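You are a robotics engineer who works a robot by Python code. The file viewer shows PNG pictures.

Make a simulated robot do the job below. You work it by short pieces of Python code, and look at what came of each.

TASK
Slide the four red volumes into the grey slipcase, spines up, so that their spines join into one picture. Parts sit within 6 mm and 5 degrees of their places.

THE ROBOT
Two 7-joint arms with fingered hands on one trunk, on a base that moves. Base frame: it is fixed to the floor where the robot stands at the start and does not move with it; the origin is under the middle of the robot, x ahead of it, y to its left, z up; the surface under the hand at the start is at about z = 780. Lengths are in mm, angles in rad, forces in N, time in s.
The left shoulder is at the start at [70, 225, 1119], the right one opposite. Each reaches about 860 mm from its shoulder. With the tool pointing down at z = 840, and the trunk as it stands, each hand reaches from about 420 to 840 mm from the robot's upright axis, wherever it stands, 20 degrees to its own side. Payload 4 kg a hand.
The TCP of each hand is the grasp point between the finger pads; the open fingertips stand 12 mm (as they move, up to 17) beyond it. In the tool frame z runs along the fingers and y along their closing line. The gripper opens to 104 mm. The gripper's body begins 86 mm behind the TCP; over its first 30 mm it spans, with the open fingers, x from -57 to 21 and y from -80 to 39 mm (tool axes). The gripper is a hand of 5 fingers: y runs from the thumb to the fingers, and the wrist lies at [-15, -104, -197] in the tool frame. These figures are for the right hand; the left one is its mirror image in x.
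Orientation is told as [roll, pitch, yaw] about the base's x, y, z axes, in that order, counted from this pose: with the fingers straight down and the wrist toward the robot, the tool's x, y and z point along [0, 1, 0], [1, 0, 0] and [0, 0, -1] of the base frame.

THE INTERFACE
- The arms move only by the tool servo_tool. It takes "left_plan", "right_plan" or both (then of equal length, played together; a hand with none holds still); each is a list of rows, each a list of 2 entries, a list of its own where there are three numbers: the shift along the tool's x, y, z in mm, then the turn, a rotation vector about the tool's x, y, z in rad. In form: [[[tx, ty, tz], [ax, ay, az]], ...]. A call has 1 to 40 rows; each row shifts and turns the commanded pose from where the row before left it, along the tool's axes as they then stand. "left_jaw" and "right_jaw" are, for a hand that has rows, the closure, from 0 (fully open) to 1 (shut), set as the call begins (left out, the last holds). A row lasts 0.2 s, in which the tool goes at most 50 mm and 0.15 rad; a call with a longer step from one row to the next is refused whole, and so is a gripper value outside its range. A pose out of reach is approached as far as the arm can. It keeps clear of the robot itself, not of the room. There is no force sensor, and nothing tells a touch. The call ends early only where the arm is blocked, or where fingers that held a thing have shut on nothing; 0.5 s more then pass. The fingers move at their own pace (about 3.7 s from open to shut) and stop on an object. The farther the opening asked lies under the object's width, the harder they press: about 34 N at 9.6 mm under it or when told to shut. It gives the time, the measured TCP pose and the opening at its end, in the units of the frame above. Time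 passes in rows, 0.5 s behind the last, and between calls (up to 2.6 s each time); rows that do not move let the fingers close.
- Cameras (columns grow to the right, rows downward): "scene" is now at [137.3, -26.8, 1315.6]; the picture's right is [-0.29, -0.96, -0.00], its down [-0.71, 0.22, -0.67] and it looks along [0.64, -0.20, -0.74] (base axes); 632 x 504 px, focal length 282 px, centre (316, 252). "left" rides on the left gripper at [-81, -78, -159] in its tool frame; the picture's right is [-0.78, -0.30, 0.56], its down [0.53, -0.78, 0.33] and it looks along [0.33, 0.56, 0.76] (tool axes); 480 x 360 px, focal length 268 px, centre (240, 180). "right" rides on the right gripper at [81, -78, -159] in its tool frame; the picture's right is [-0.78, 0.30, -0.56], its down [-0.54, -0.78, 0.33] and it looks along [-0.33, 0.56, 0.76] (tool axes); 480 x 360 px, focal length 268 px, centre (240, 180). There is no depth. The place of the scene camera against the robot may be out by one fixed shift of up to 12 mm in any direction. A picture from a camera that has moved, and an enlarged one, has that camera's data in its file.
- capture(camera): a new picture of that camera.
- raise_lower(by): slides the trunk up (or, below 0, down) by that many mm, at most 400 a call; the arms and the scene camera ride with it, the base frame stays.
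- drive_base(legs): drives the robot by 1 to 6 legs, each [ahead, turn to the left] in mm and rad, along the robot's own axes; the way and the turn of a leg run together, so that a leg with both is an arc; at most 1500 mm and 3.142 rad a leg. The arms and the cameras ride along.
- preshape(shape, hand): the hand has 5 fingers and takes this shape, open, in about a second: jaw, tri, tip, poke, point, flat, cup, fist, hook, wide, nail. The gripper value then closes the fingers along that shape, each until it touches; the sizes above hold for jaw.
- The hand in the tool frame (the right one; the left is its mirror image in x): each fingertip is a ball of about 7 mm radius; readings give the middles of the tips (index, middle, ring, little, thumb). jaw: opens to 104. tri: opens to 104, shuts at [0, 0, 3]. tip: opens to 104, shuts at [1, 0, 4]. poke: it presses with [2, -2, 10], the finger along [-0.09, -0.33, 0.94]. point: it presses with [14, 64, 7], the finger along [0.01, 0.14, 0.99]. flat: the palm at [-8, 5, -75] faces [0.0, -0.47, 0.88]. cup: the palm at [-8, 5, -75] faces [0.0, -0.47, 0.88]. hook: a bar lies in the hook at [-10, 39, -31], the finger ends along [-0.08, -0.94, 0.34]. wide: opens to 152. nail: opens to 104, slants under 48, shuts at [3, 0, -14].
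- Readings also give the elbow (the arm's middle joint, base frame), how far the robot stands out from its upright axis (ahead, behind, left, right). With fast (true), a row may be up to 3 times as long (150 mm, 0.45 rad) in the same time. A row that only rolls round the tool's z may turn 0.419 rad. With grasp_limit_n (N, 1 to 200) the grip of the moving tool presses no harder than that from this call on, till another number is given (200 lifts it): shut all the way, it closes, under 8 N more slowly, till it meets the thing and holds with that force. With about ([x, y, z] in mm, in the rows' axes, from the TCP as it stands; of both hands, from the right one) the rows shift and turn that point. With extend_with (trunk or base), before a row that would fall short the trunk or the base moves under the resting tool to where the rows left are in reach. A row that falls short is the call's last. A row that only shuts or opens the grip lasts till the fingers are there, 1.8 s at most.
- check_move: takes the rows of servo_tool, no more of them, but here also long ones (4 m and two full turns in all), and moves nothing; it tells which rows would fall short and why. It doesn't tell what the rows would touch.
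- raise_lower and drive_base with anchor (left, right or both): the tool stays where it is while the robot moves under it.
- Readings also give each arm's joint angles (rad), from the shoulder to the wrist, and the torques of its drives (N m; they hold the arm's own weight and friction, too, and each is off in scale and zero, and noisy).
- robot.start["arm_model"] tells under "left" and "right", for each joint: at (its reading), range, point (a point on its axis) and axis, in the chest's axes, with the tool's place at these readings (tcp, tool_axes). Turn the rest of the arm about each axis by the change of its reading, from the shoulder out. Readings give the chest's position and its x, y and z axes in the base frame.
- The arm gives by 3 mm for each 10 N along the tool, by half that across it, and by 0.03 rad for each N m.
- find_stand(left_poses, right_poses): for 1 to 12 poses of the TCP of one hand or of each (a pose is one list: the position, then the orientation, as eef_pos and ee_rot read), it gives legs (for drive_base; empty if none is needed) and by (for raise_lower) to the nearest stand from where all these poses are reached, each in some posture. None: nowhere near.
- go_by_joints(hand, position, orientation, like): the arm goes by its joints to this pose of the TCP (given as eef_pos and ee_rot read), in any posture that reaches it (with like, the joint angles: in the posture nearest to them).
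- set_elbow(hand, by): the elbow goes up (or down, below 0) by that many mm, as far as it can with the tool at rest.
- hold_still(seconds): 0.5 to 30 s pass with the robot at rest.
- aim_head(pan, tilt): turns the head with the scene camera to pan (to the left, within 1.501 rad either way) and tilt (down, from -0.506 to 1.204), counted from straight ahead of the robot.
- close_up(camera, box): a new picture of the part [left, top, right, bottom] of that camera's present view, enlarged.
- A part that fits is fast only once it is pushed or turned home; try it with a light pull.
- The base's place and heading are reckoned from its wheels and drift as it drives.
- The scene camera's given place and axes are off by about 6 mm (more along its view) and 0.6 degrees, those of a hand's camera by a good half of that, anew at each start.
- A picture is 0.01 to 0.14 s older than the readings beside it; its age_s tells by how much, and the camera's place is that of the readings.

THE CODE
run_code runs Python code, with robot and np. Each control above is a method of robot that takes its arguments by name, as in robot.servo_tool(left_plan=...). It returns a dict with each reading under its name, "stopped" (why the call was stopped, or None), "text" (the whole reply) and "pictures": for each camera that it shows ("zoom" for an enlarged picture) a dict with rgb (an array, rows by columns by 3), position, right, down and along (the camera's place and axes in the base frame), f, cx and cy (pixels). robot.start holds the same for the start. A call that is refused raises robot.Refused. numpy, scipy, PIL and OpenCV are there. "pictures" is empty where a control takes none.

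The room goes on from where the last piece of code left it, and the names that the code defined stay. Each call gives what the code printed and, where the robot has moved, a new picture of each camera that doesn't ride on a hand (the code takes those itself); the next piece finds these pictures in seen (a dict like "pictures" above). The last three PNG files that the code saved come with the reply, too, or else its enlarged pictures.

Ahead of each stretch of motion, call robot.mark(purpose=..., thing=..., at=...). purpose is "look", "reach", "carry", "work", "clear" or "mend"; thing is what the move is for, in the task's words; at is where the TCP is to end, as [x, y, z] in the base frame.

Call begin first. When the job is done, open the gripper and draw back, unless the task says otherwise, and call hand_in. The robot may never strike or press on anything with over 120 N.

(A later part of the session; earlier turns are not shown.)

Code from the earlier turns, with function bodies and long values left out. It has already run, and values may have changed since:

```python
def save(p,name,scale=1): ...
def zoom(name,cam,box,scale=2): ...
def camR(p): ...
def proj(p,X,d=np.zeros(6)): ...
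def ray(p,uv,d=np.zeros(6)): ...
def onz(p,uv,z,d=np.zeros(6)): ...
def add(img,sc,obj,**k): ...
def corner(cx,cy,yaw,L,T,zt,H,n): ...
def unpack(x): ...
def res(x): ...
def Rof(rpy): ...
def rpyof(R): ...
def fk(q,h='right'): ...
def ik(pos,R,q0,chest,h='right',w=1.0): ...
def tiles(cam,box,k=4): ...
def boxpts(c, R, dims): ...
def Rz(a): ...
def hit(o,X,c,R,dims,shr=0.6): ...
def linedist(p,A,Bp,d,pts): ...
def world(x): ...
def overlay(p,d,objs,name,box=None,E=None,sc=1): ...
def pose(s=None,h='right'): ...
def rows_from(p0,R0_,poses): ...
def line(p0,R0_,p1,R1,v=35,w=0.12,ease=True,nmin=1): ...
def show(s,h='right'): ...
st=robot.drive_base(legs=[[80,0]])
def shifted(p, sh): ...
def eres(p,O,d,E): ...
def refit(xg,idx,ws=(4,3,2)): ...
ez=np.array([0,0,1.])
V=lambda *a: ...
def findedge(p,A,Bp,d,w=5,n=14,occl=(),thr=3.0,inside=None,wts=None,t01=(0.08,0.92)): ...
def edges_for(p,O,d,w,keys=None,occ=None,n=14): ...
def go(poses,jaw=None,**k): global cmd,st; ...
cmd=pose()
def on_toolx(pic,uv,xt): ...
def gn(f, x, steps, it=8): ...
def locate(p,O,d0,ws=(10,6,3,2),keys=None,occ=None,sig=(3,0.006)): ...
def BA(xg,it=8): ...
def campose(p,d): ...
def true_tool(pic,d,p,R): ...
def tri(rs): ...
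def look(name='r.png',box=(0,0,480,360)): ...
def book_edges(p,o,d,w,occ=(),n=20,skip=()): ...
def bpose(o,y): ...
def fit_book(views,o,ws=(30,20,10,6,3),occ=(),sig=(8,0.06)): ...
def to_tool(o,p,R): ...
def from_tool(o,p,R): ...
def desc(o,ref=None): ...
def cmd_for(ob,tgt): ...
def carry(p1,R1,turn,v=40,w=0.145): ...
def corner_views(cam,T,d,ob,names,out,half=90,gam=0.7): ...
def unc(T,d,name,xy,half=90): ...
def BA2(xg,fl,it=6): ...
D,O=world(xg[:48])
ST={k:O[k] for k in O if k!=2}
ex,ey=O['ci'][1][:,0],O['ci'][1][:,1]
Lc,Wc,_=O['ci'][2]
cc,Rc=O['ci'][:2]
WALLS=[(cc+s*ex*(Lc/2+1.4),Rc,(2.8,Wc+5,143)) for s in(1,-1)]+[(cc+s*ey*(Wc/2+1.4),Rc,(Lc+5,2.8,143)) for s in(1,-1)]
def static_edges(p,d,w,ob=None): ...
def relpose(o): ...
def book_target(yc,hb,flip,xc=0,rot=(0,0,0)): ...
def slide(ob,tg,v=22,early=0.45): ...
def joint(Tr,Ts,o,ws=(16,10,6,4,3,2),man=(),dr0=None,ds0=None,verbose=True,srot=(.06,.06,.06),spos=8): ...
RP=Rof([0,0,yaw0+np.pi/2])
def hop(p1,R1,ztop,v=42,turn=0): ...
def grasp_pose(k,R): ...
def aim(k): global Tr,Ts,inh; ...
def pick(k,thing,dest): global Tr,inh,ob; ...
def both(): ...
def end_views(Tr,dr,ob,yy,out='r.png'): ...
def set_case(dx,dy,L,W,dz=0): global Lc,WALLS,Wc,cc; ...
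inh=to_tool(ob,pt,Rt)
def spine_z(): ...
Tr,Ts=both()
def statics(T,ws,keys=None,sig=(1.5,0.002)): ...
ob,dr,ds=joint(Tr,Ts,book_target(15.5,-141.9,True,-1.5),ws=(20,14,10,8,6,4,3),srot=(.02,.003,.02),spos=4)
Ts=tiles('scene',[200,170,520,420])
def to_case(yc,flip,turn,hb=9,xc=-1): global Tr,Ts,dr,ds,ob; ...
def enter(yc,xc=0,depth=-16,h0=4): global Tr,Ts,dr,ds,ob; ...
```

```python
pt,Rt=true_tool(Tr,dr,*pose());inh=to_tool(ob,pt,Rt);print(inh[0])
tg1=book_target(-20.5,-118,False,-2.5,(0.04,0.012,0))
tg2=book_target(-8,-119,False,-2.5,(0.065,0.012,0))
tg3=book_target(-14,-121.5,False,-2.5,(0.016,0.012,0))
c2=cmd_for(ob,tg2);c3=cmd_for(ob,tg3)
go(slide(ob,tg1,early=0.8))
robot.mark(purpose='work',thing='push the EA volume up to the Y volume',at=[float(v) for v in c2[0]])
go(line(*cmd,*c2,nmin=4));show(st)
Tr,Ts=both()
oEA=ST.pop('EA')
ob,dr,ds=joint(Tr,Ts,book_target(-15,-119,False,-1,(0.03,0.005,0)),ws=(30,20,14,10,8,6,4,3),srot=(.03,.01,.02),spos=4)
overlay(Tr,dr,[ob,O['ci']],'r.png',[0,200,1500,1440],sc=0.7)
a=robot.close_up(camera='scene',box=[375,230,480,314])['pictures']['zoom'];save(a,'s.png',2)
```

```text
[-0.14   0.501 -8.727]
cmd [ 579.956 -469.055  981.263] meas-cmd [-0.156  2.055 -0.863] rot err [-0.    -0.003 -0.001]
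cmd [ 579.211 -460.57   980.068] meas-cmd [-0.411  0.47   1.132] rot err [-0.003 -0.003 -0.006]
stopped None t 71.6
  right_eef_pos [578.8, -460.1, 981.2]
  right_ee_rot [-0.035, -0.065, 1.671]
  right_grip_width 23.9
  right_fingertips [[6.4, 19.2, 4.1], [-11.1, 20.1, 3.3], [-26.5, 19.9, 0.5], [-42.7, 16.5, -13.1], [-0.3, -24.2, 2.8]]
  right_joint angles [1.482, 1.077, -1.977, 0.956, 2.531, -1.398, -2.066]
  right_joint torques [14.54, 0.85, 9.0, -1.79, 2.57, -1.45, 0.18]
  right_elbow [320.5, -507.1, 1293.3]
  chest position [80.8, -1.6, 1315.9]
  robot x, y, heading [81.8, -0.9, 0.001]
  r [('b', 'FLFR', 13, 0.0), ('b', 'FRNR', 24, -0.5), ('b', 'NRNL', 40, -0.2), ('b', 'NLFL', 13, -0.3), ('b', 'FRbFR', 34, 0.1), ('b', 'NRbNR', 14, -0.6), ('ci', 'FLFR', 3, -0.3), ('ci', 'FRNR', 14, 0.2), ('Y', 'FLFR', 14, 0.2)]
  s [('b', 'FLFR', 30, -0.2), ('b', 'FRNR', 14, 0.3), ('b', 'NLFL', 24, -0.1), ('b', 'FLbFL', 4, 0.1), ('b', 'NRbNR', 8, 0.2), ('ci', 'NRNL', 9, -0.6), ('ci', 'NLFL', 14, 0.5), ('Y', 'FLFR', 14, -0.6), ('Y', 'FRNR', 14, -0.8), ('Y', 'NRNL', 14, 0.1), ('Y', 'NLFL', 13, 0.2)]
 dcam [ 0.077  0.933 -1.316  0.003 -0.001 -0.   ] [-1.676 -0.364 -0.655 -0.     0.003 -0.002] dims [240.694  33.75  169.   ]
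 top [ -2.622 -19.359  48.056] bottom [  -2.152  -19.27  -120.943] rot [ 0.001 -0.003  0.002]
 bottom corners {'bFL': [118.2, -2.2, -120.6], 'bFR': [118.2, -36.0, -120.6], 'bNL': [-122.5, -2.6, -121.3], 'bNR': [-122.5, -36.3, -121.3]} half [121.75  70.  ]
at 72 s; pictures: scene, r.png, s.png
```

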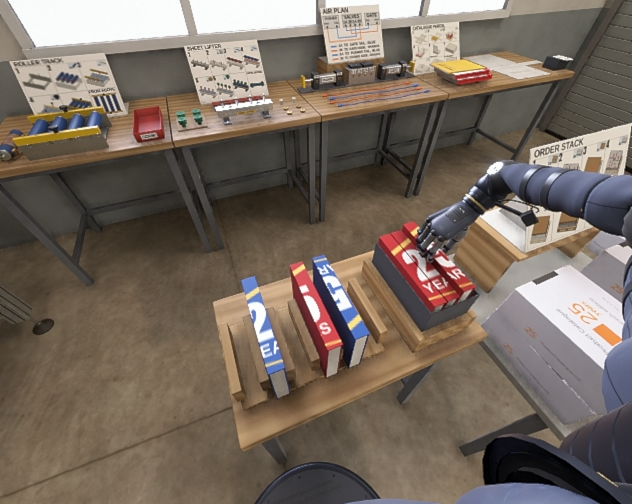

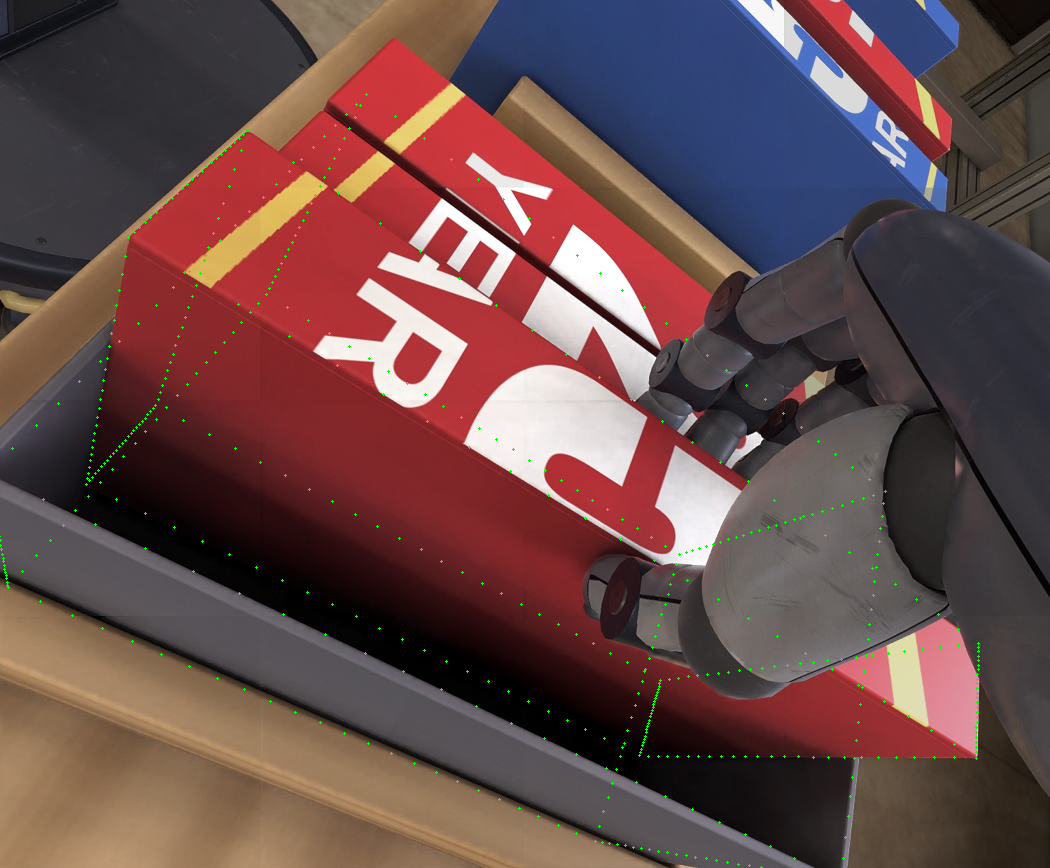

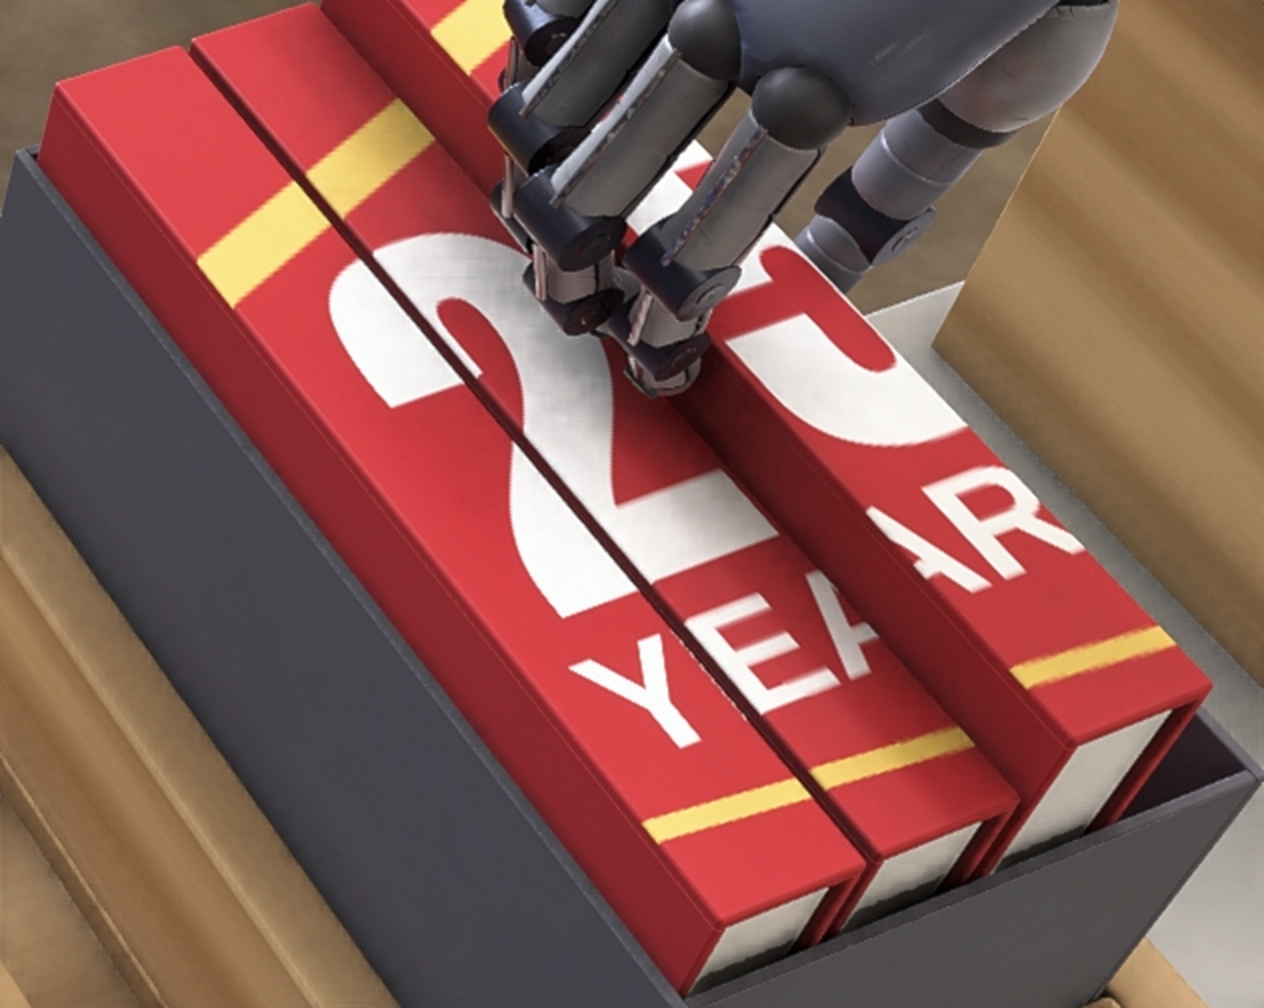

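```python
robot.mark(purpose='carry',thing='red volume with the 5 and AR',at=[float(v) for v in cmd[0]])
go([cmd],jaw=0.74,grasp_limit_n=5);print(st['time_s'],st['right_grip_width'],st['right_joint torques'])
a=robot.close_up(camera='scene',box=[375,230,480,314])['pictures']['zoom'];save(a,'s.png',2)
Tr,Ts=both();save(Tr['rgb'][200:1440,0:1500],'r.png',0.7)
```

```text
cmd [ 579.211 -460.57   980.068] meas-cmd [-0.611  0.97   0.532] rot err [ 0.004 -0.005 -0.004]
73.0 26.0 [11.65, 1.36, 5.51, -1.66, 0.89, -0.39, 0.2]
at 73 s; pictures: scene, s.png, r.png
```

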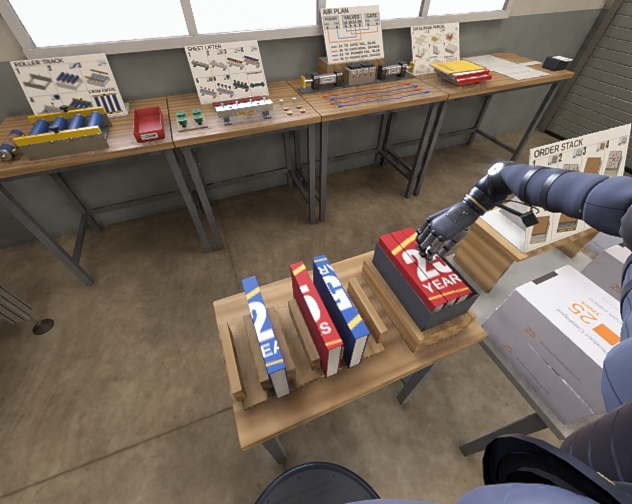

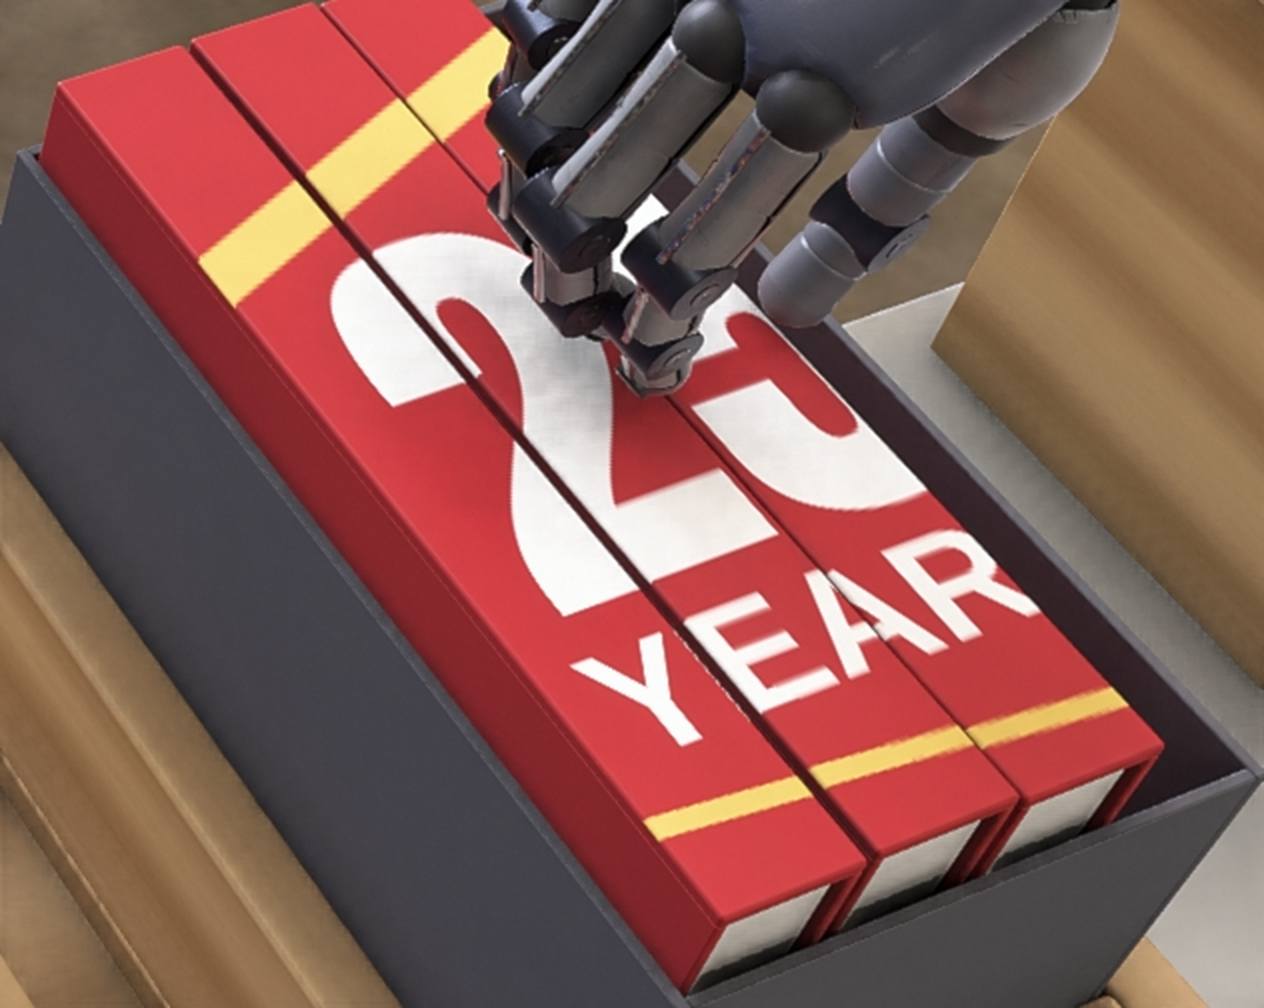

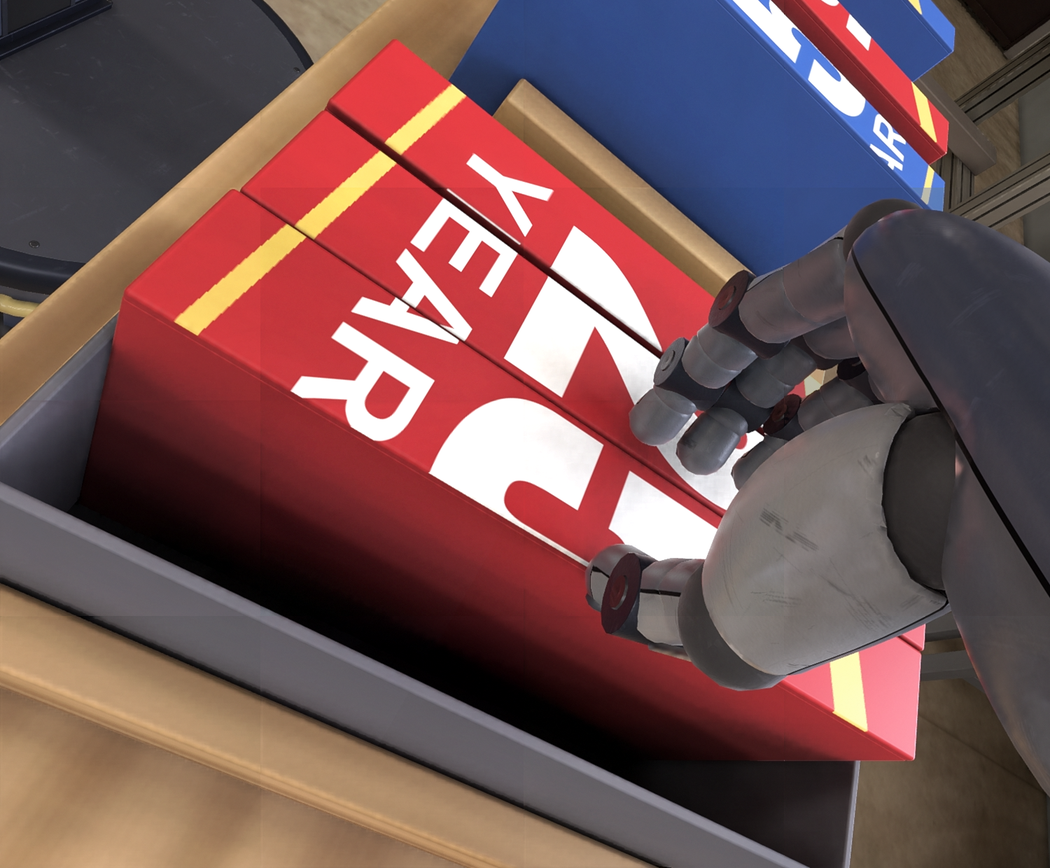

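```python
ST['EA']=(oEA[0]+1.2*ey,oEA[1],oEA[2])
ob,dr,ds=joint(Tr,Ts,book_target(-18,-141.9,False,-2),ws=(20,14,10,8,6,4,3),srot=(.01,.003,.02),spos=4)
ST['AR']=ob
Tr3,dr3=Tr,dr
end_views(Tr,dr,ob,-55,'e.png')
GT=V(-0.8,0.8,-10)
g=grasp_pose(3,RP)
robot.mark(purpose='reach',thing='red volume with the S',at=[float(v) for v in g])
go(hop(g+37*ez-3*ey-1*ex,RP,1008),jaw=0.60,grasp_limit_n=200);show(st)
pt,Rt=aim(3)
Ts=tiles('scene',[200,170,520,420]);Ts_three=Ts
save(Ts['rgb'][850:1350,1450:2000],'s.png',2)
```

```text
r [('b', 'FLFR', 40, 0.0), ('b', 'FRNR', 22, 0.1), ('b', 'NRNL', 40, -0.1), ('b', 'NLFL', 20, 0.3), ('b', 'FRbFR', 31, -0.0), ('b', 'NRbNR', 6, -1.8), ('ci', 'FLFR', 3, -1.2), ('ci', 'FRNR', 6, 6.6), ('Y', 'FLFR', 14, -0.1), ('Y', 'FRNR', 7, 0.5), ('Y', 'NLFL', 6, -0.7), ('EA', 'FLFR', 14, 0.1), ('EA', 'FRNR', 6, -0.2)]
  s [('b', 'FLFR', 30, -0.1), ('b', 'FRNR', 13, -0.4), ('b', 'NLFL', 28, -0.2), ('b', 'NRbNR', 4, 0.1), ('ci', 'FRNR', 12, -0.2), ('ci', 'NRNL', 10, -0.4), ('ci', 'NLFL', 14, 0.1), ('Y', 'FLFR', 14, -0.4), ('Y', 'FRNR', 14, -1.1), ('Y', 'NRNL', 14, 0.1), ('Y', 'NLFL', 12, 0.5), ('EA', 'FLFR', 14, -0.1), ('EA', 'FRNR', 14, -0.9), ('EA', 'NRNL', 14, -0.6), ('EA', 'NLFL', 11, 0.1)]
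 dcam [ 0.166  0.442  0.021  0.001 -0.     0.002] [-0.693 -0.178 -0.379 -0.     0.001 -0.002] dims [239.984  33.75  169.   ]
 top [ -2.494 -18.442  27.049] bottom [  -3.011  -18.992 -141.949] rot [-0.003  0.003 -0.001]
 bottom corners {'bFL': [117.0, -2.3, -142.4], 'bFR': [117.0, -36.0, -142.3], 'bNL': [-123.0, -2.0, -141.6], 'bNR': [-123.0, -35.7, -141.5]} half [121.75  70.  ]
origin 0 720
origin 1130 1280
cmd [ 552.38  -133.238  989.075] meas-cmd [-0.08   1.038 -0.275] rot err [ 0.002 -0.004  0.001]
stopped None t 76.4
  right_eef_pos [552.3, -132.2, 988.8]
  right_ee_rot [-0.004, -0.002, 1.659]
  right_grip_width 38.2
  right_fingertips [[6.1, 26.9, 4.1], [-11.2, 28.0, 4.1], [-27.5, 28.1, 0.9], [-42.2, 29.7, -11.5], [-0.2, -29.1, 2.3]]
  right_joint angles [1.625, 0.791, -2.061, 1.728, 2.19, -0.712, -1.143]
  right_joint torques [12.5, 0.46, 7.55, -0.24, 0.65, 0.52, 0.12]
  right_elbow [393.1, -447.7, 1322.1]
  chest position [78.3, -0.8, 1318.9]
  robot x, y, heading [81.8, -0.9, 0.001]
 fit 0.15145342081524404 93 [0.775 0.275 1.554 0.001 0.    0.002] book in tool [-0.513  1.646 25.933] tool rpy [-0.003 -0.004  1.658]
at 76 s; pictures: scene, e.png, r.png, s.png
```

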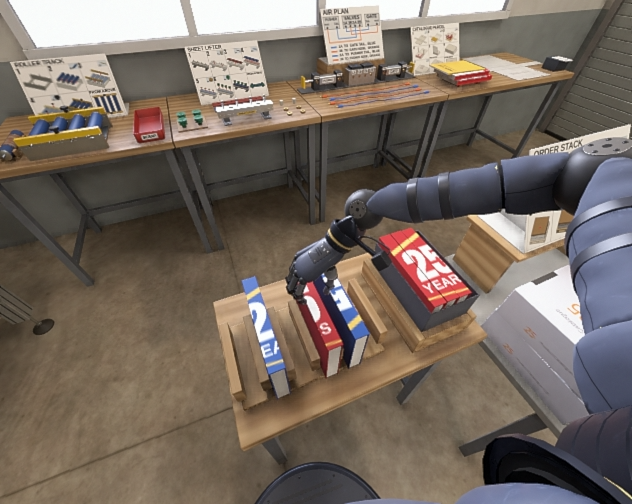

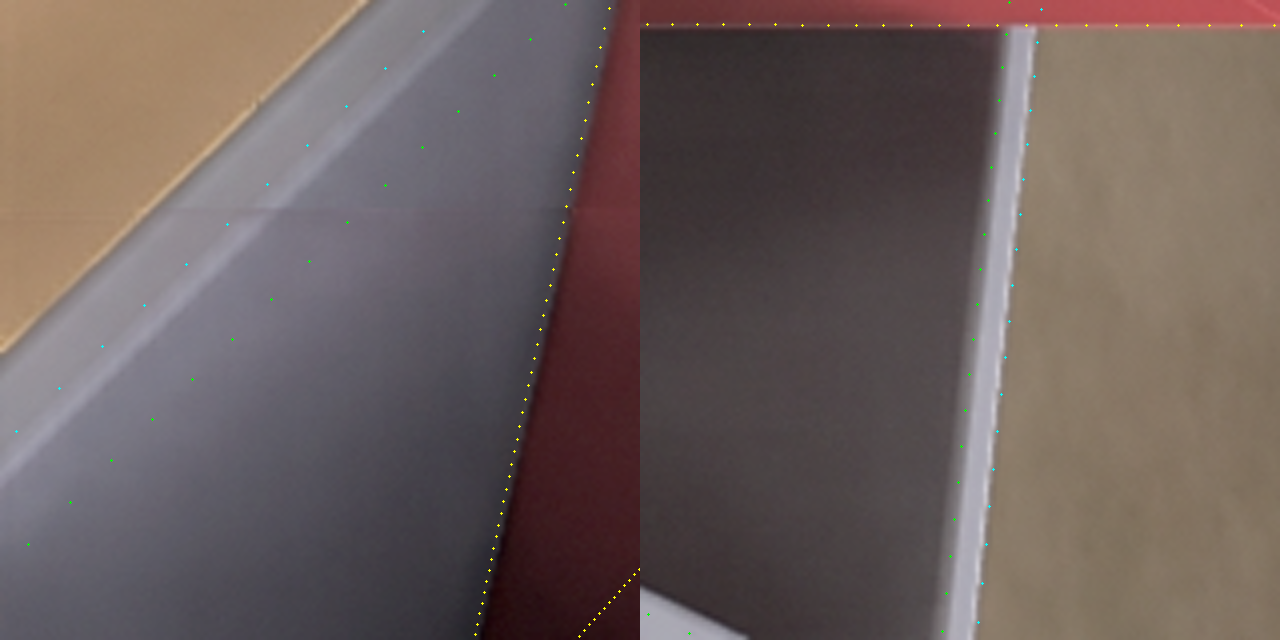

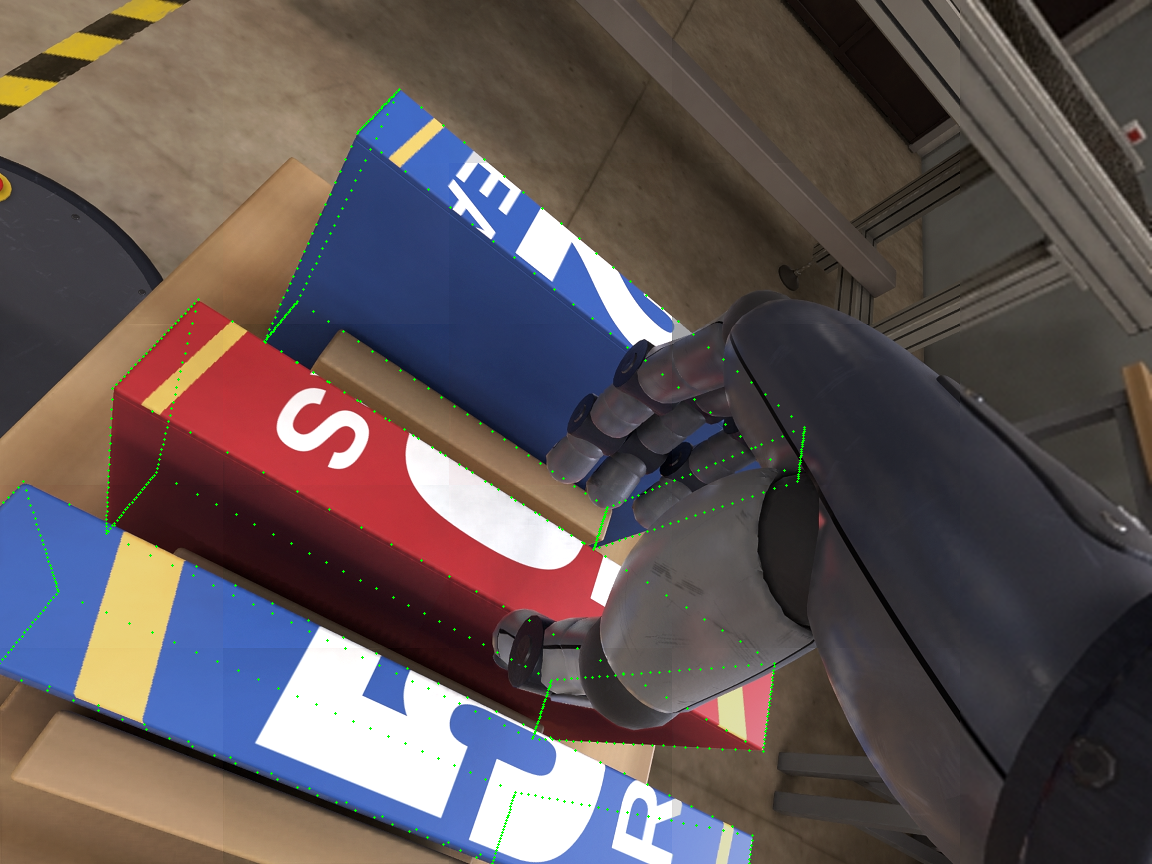

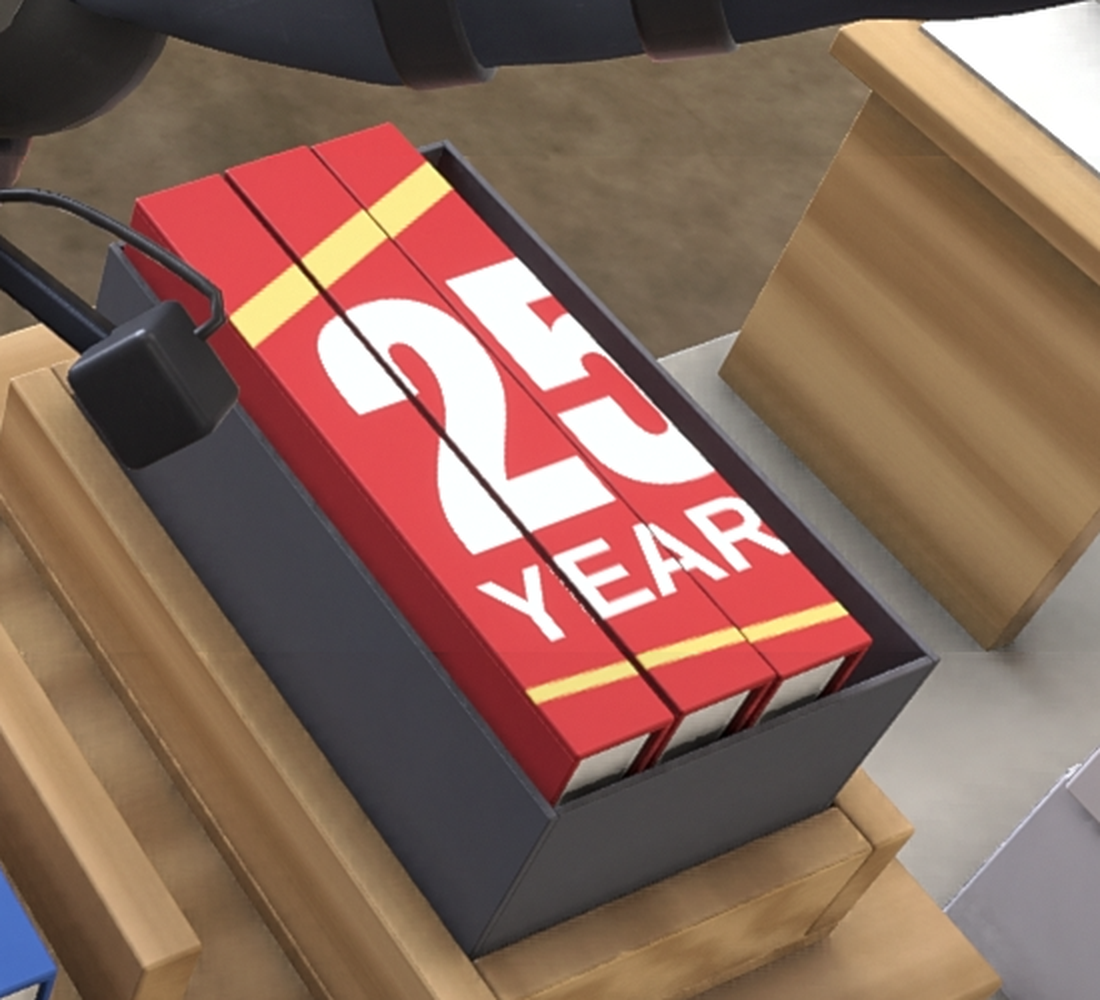

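```python
ML=[('c','NR','NL',np.array([(0,352),(368,0)])/4+[0,720]),('ci','NR','NL',np.array([(0,487),(495,0)])/4+[0,720]),
    ('ci','FL','FR',np.array([(363,30),(295,635)])/4+[1130,1280]),('c','FL','FR',np.array([(396,30),(337,635)])/4+[1130,1280]),
    ('ci','FR','NR',np.vstack([np.array([(0,588),(108,637)])/4+[1130,1280],[[0,482/0.7+200]]]))]
ML=[(k,a_,b_,np.repeat(e,5,0)) for k,a_,b_,e in ML]
ds3=statics(Ts_three,(8,6,4,3,2));Es3=static_edges(Ts_three,ds3,2)
occ=[ST[k] for k in('Y','EA')]+WALLS
Er3=[e for e in static_edges(Tr3,dr3,3) if e[0] not in('c','ci','AR')]+[('AR',)+e[1:] for e in book_edges(Tr3,ST['AR'],dr3,4,occ,n=20)]+ML
def mk(z):
    OO=dict(ST)
    c=cc+Rc@z[:3];Rn=Rz(z[3])@Rc
    OO['ci']=(c,Rn,(Lc+z[4],Wc+z[5],142));OO['c']=(c,Rn,(Lc+z[4]+2*z[6],Wc+z[5]+2*z[6],85))
    for i,k in enumerate(('Y','EA','AR')):
        bt,rv,fl_=relpose(ST[k]);t=(ST[k][0]-cc)@Rc
        OO[k]=(cc+Rc@V(t[0]+z[10+3*i],t[1]+z[11+3*i],27.1+z[7]),Rc@Rz(z[12+3*i]+(np.pi if fl_ else 0)),(240+z[8],33.8+z[9],169.2))
    return OO
z0=np.zeros(31);z0[6]=2.7;z0[19:25]=dr3-D['r'];z0[25:]=ds3-D['s']
pr=np.r_[3,3,3,.01,3,3,.3,3,.3,.3,[3,3,.01]*3,[1.5]*3,[.003]*3,[1.5]*3,[.003]*3];zm=np.zeros(31);zm[6]=2.7
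z,cv,r=gn(lambda z:(np.r_[eres(Tr3,mk(z),D['r']+z[19:25],Er3)/1.5,eres(Ts_three,mk(z),D['s']+z[25:],Es3)*1.5],(z-zm)/pr),z0,pr*1e-3,8)
OO=mk(z);print(z[:10],np.median(np.abs(r)))
for k in('Y','EA','AR'): desc(OO[k],OO['ci'])
t=(OO['AR'][0]-OO['ci'][0])@OO['ci'][1];print('inner',OO['ci'][2],'T',OO['AR'][2],'slot',t[1]-OO['AR'][2][1]/2+OO['ci'][2][1]/2)
print([(e[0],e[1]+e[2],round(float(np.median(eres(Tr3,OO,D['r']+z[19:25],[e]))),1)) for e in Er3])
print([(e[0],e[1]+e[2],round(float(np.median(eres(Ts_three,OO,D['s']+z[25:],[e]))),1)) for e in Es3])
```

```text
s [-0.474 -0.448 -0.622 -0.     0.001 -0.002] [('c', 'NRNL', 14, -0.4), ('c', 'NLFL', 9, -0.4), ('ci', 'FRNR', 14, -0.1), ('ci', 'NRNL', 10, -0.4), ('ci', 'NLFL', 12, 0.4), ('Y', 'FLFR', 14, -0.5), ('Y', 'FRNR', 13, -0.6), ('Y', 'NRNL', 14, -0.0), ('Y', 'NLFL', 12, 0.3), ('EA', 'FLFR', 12, -0.2), ('EA', 'FRNR', 14, -0.7), ('EA', 'NRNL', 14, -0.7), ('EA', 'NLFL', 13, -0.4), ('AR', 'FLFR', 14, -0.7), ('AR', 'FRNR', 14, 0.1), ('AR', 'NRNL', 14, -0.5), ('AR', 'NLFL', 9, -0.2)]
[-1.486  1.076  1.056 -0.    -0.632  0.027  2.907 -0.944  0.296  0.093] 0.22212358950249228
 top [-0.303 52.036 25.1  ] bottom [  -0.303   52.036 -144.1  ] rot [0.    0.    0.001]
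 top [ 0.327 15.439 25.1  ] bottom [   0.327   15.439 -144.1  ] rot [0.    0.    0.002]
 top [ -0.897 -19.355  25.1  ] bottom [  -0.897  -19.355 -144.1  ] rot [0. 0. 0.]
inner (np.float64(242.86765099771358), np.float64(140.02662200648442), 142) T (np.float64(240.29583461573264), np.float64(33.893364979596605), 169.2) slot 33.71132563245918
[(1, 'FLFR', 0.4), (1, 'FRNR', -0.7), (1, 'NLFL', -0.4), (3, 'FLFR', -0.1), (3, 'FRNR', -0.4), (3, 'NLFL', -0.7), (4, 'FLFR', -0.3), (4, 'FRNR', -0.4), (4, 'NLFL', -0.9), ('Y', 'FLFR', 0.2), ('Y', 'FRNR', -0.0), ('Y', 'NLFL', 0.1), ('EA', 'FLFR', 0.2), ('EA', 'FRNR', 0.0), ('AR', 'FLFR', 0.1), ('AR', 'NRNL', 0.0), ('AR', 'NLFL', 0.1), ('AR', 'FRbFR', 0.3), ('AR', 'NRbNR', -2.5), ('c', 'NRNL', -0.4), ('ci', 'NRNL', -0.4), ('ci', 'FLFR', 0.1), ('c', 'FLFR', -0.1), ('ci', 'FRNR', -0.3)]
[(1, 'FLFR', 0.1), (1, 'FRNR', 0.3), (1, 'NRNL', 0.1), (1, 'NLFL', 0.0), (3, 'FLFR', 0.6), (3, 'FRNR', -0.1), (3, 'NRNL', 0.1), (3, 'NLFL', -0.1), (4, 'FRNR', -0.0), (4, 'NRNL', -0.0), (4, 'NLFL', 0.1), ('c', 'NRNL', 0.5), ('c', 'NLFL', -0.3), ('ci', 'FRNR', 0.6), ('ci', 'NRNL', 0.2), ('ci', 'NLFL', 0.2), ('Y', 'FLFR', -0.3), ('Y', 'FRNR', -0.1), ('Y', 'NRNL', -0.1), ('Y', 'NLFL', -0.2), ('EA', 'FLFR', -0.4), ('EA', 'FRNR', -0.0), ('EA', 'NRNL', -0.1), ('EA', 'NLFL', -0.7), ('AR', 'FLFR', -0.0), ('AR', 'FRNR', -0.2), ('AR', 'NRNL', -0.5), ('AR', 'NLFL', 0.2)]
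at 76 s; pictures: none, as the robot has not moved
```

```python
for k in('Y','EA','AR'): ST[k]=OO[k]
set_case(z[0],z[1],243.0,140.0,z[2])
BD=(240.1,33.85,169.3)
pick(3,'red volume with the S',cc-52*ey+37*ez)
```

```text
cmd [ 552.112 -132.284  953.144] meas-cmd [1.188 0.284 2.956] rot err [ 0.002 -0.004  0.001]
cmd [ 552.112 -132.284  953.144] meas-cmd [0.888 0.084 2.556] rot err [ 0.003 -0.007  0.006]
24.2 [[6.5, 20.6, 3.9], [-11.2, 21.9, 3.9], [-26.1, 22.2, 0.1], [-41.5, 18.6, -12.4], [-0.4, -20.2, 3.1]]
cmd [ 552.112 -132.284 1148.144] meas-cmd [-1.012  1.984  0.456] rot err [ 0.006 -0.006  0.   ]
stopped None t 82.0
  right_eef_pos [551.1, -130.3, 1148.6]
  right_ee_rot [-0.006, -0.005, 1.658]
  right_grip_width 24.4
  right_fingertips [[5.5, 21.2, 3.9], [-11.2, 21.9, 3.9], [-27.7, 21.3, 0.1], [-41.6, 18.0, -12.1], [0.3, -22.5, 3.1]]
  right_joint angles [1.951, 0.848, -1.981, 1.817, 2.313, -0.965, -0.97]
  right_joint torques [15.12, -2.19, 11.87, -2.53, 1.74, 1.32, 0.19]
  right_elbow [366.5, -460.9, 1395.4]
  chest position [80.1, -0.9, 1315.8]
  robot x, y, heading [81.8, -0.9, 0.001]
 edges r [('FLFR', 5, 0.1), ('FRNR', 11, 0.7), ('NRNL', 20, 0.1), ('NLFL', 6, 0.9), ('FRbFR', 20, 0.3), ('NRbNR', 20, 0.2), ('bFRbNR', 20, 0.1)]
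 top [ -1.041   0.477 193.688] bottom [-0.99  -0.142 24.389] rot [-0.004 -0.    -0.035]
[-1.821  1.275 -7.145]
at 82 s; pictures: scene, r.png
```

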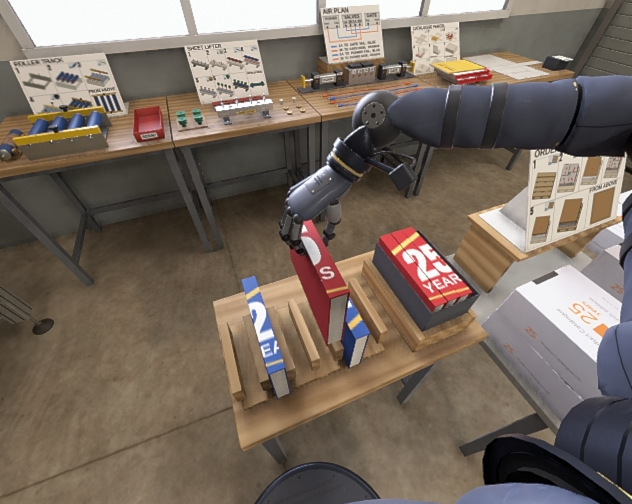

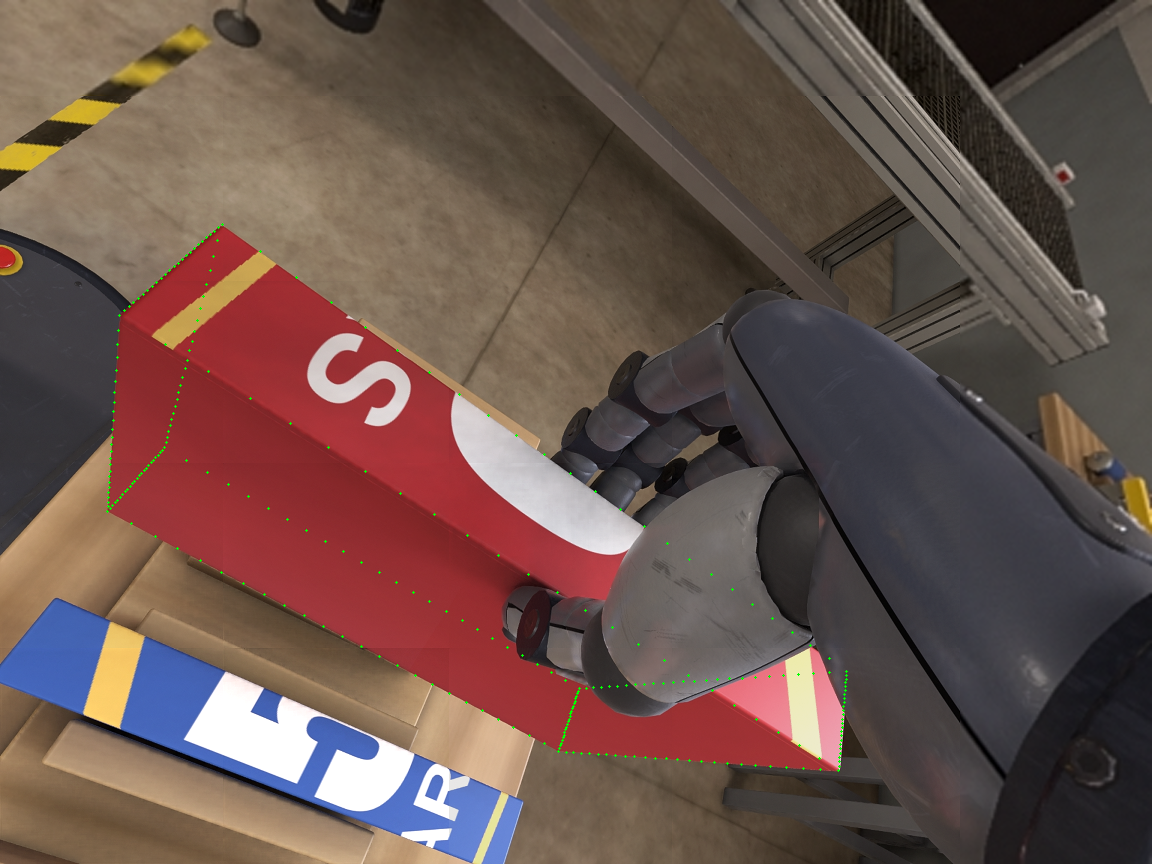

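```python
to_case(-63,False,0,hb=9,xc=-1.5)
overlay(Tr,dr,[ob,O['ci']],'r2.png',[0,300,1500,1440],sc=0.8)
end_views(Tr,dr,ob,-70)
```

```text
17
cmd [ 584.073 -508.179 1111.915] meas-cmd [ 0.127  0.379 -0.415] rot err [ 0.001 -0.005 -0.004]
stopped None t 86.3
  right_eef_pos [584.2, -507.8, 1111.5]
  right_ee_rot [-0.005, -0.004, 1.691]
  right_grip_width 24.3
  right_fingertips [[5.9, 20.5, 4.4], [-11.2, 21.9, 3.9], [-26.8, 22.1, 0.4], [-41.6, 18.0, -12.1], [0.3, -22.5, 3.1]]
  right_joint angles [1.772, 1.086, -1.984, 0.855, 2.398, -1.702, -1.953]
  right_joint torques [15.5, -3.1, 8.57, -1.96, 1.9, -0.91, 0.26]
  right_elbow [316.1, -509.6, 1339.9]
  chest position [80.1, -1.5, 1315.6]
  robot x, y, heading [81.8, -0.9, 0.001]
 edges r [('FLFR', 4, 0.1), ('FRNR', 11, 0.2), ('NRNL', 20, 0.2), ('NLFL', 5, 1.3), ('FRbFR', 19, 0.5), ('NRbNR', 20, 0.1), ('bFRbNR', 20, 0.2)]
 top [ -1.726 -64.039 178.061] bottom [ -3.239 -64.549   8.769] rot [-0.003  0.009  0.026]
  r [('b', 'FLFR', 7, -0.0), ('b', 'FRNR', 22, 0.1), ('b', 'NRNL', 40, -0.2), ('b', 'NLFL', 9, 2.0), ('b', 'FRbFR', 37, 0.0), ('b', 'NRbNR', 40, -0.1), ('b', 'bFRbNR', 40, -0.1), ('Y', 'FLFR', 6, 1.1), ('Y', 'FRNR', 9, -0.3)]
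  s [('b', 'FLFR', 30, -0.1), ('b', 'FRNR', 21, 0.2), ('b', 'NLFL', 26, -0.0), ('b', 'FLbFL', 29, -0.2), ('b', 'NRbNR', 28, 0.2), ('b', 'bNLbFL', 2, 0.8), ('ci', 'NRNL', 14, 0.2), ('ci', 'NLFL', 14, 0.2), ('Y', 'FLFR', 13, -0.4), ('Y', 'FRNR', 14, -0.2), ('Y', 'NRNL', 14, -0.1), ('Y', 'NLFL', 9, -0.1), ('EA', 'FLFR', 13, -0.4), ('EA', 'FRNR', 13, -0.1), ('EA', 'NRNL', 14, -0.1), ('EA', 'NLFL', 12, -1.3), ('AR', 'FLFR', 14, -0.1), ('AR', 'FRNR', 14, 0.0), ('AR', 'NRNL', 14, -0.5), ('AR', 'NLFL', 13, -0.0)]
 dcam [ 1.558  1.446  0.234  0.004 -0.     0.001] [ 0.355 -0.101 -0.402 -0.    -0.     0.   ] dims [239.702  33.85  169.405]
 top [ -0.18  -64.074 178.669] bottom [ -2.241 -63.906   9.277] rot [0.001 0.012 0.027]
 bottom corners {'bFL': [117.1, -43.7, 7.8], 'bFR': [118.0, -77.6, 7.8], 'bNL': [-122.5, -50.2, 10.8], 'bNR': [-121.6, -84.1, 10.7]} half [121.5  70. ]
origin 87 794
origin 839 1186
origin 130 746
origin 855 1139
at 86 s; pictures: scene, s.png, r2.png, r.png
```

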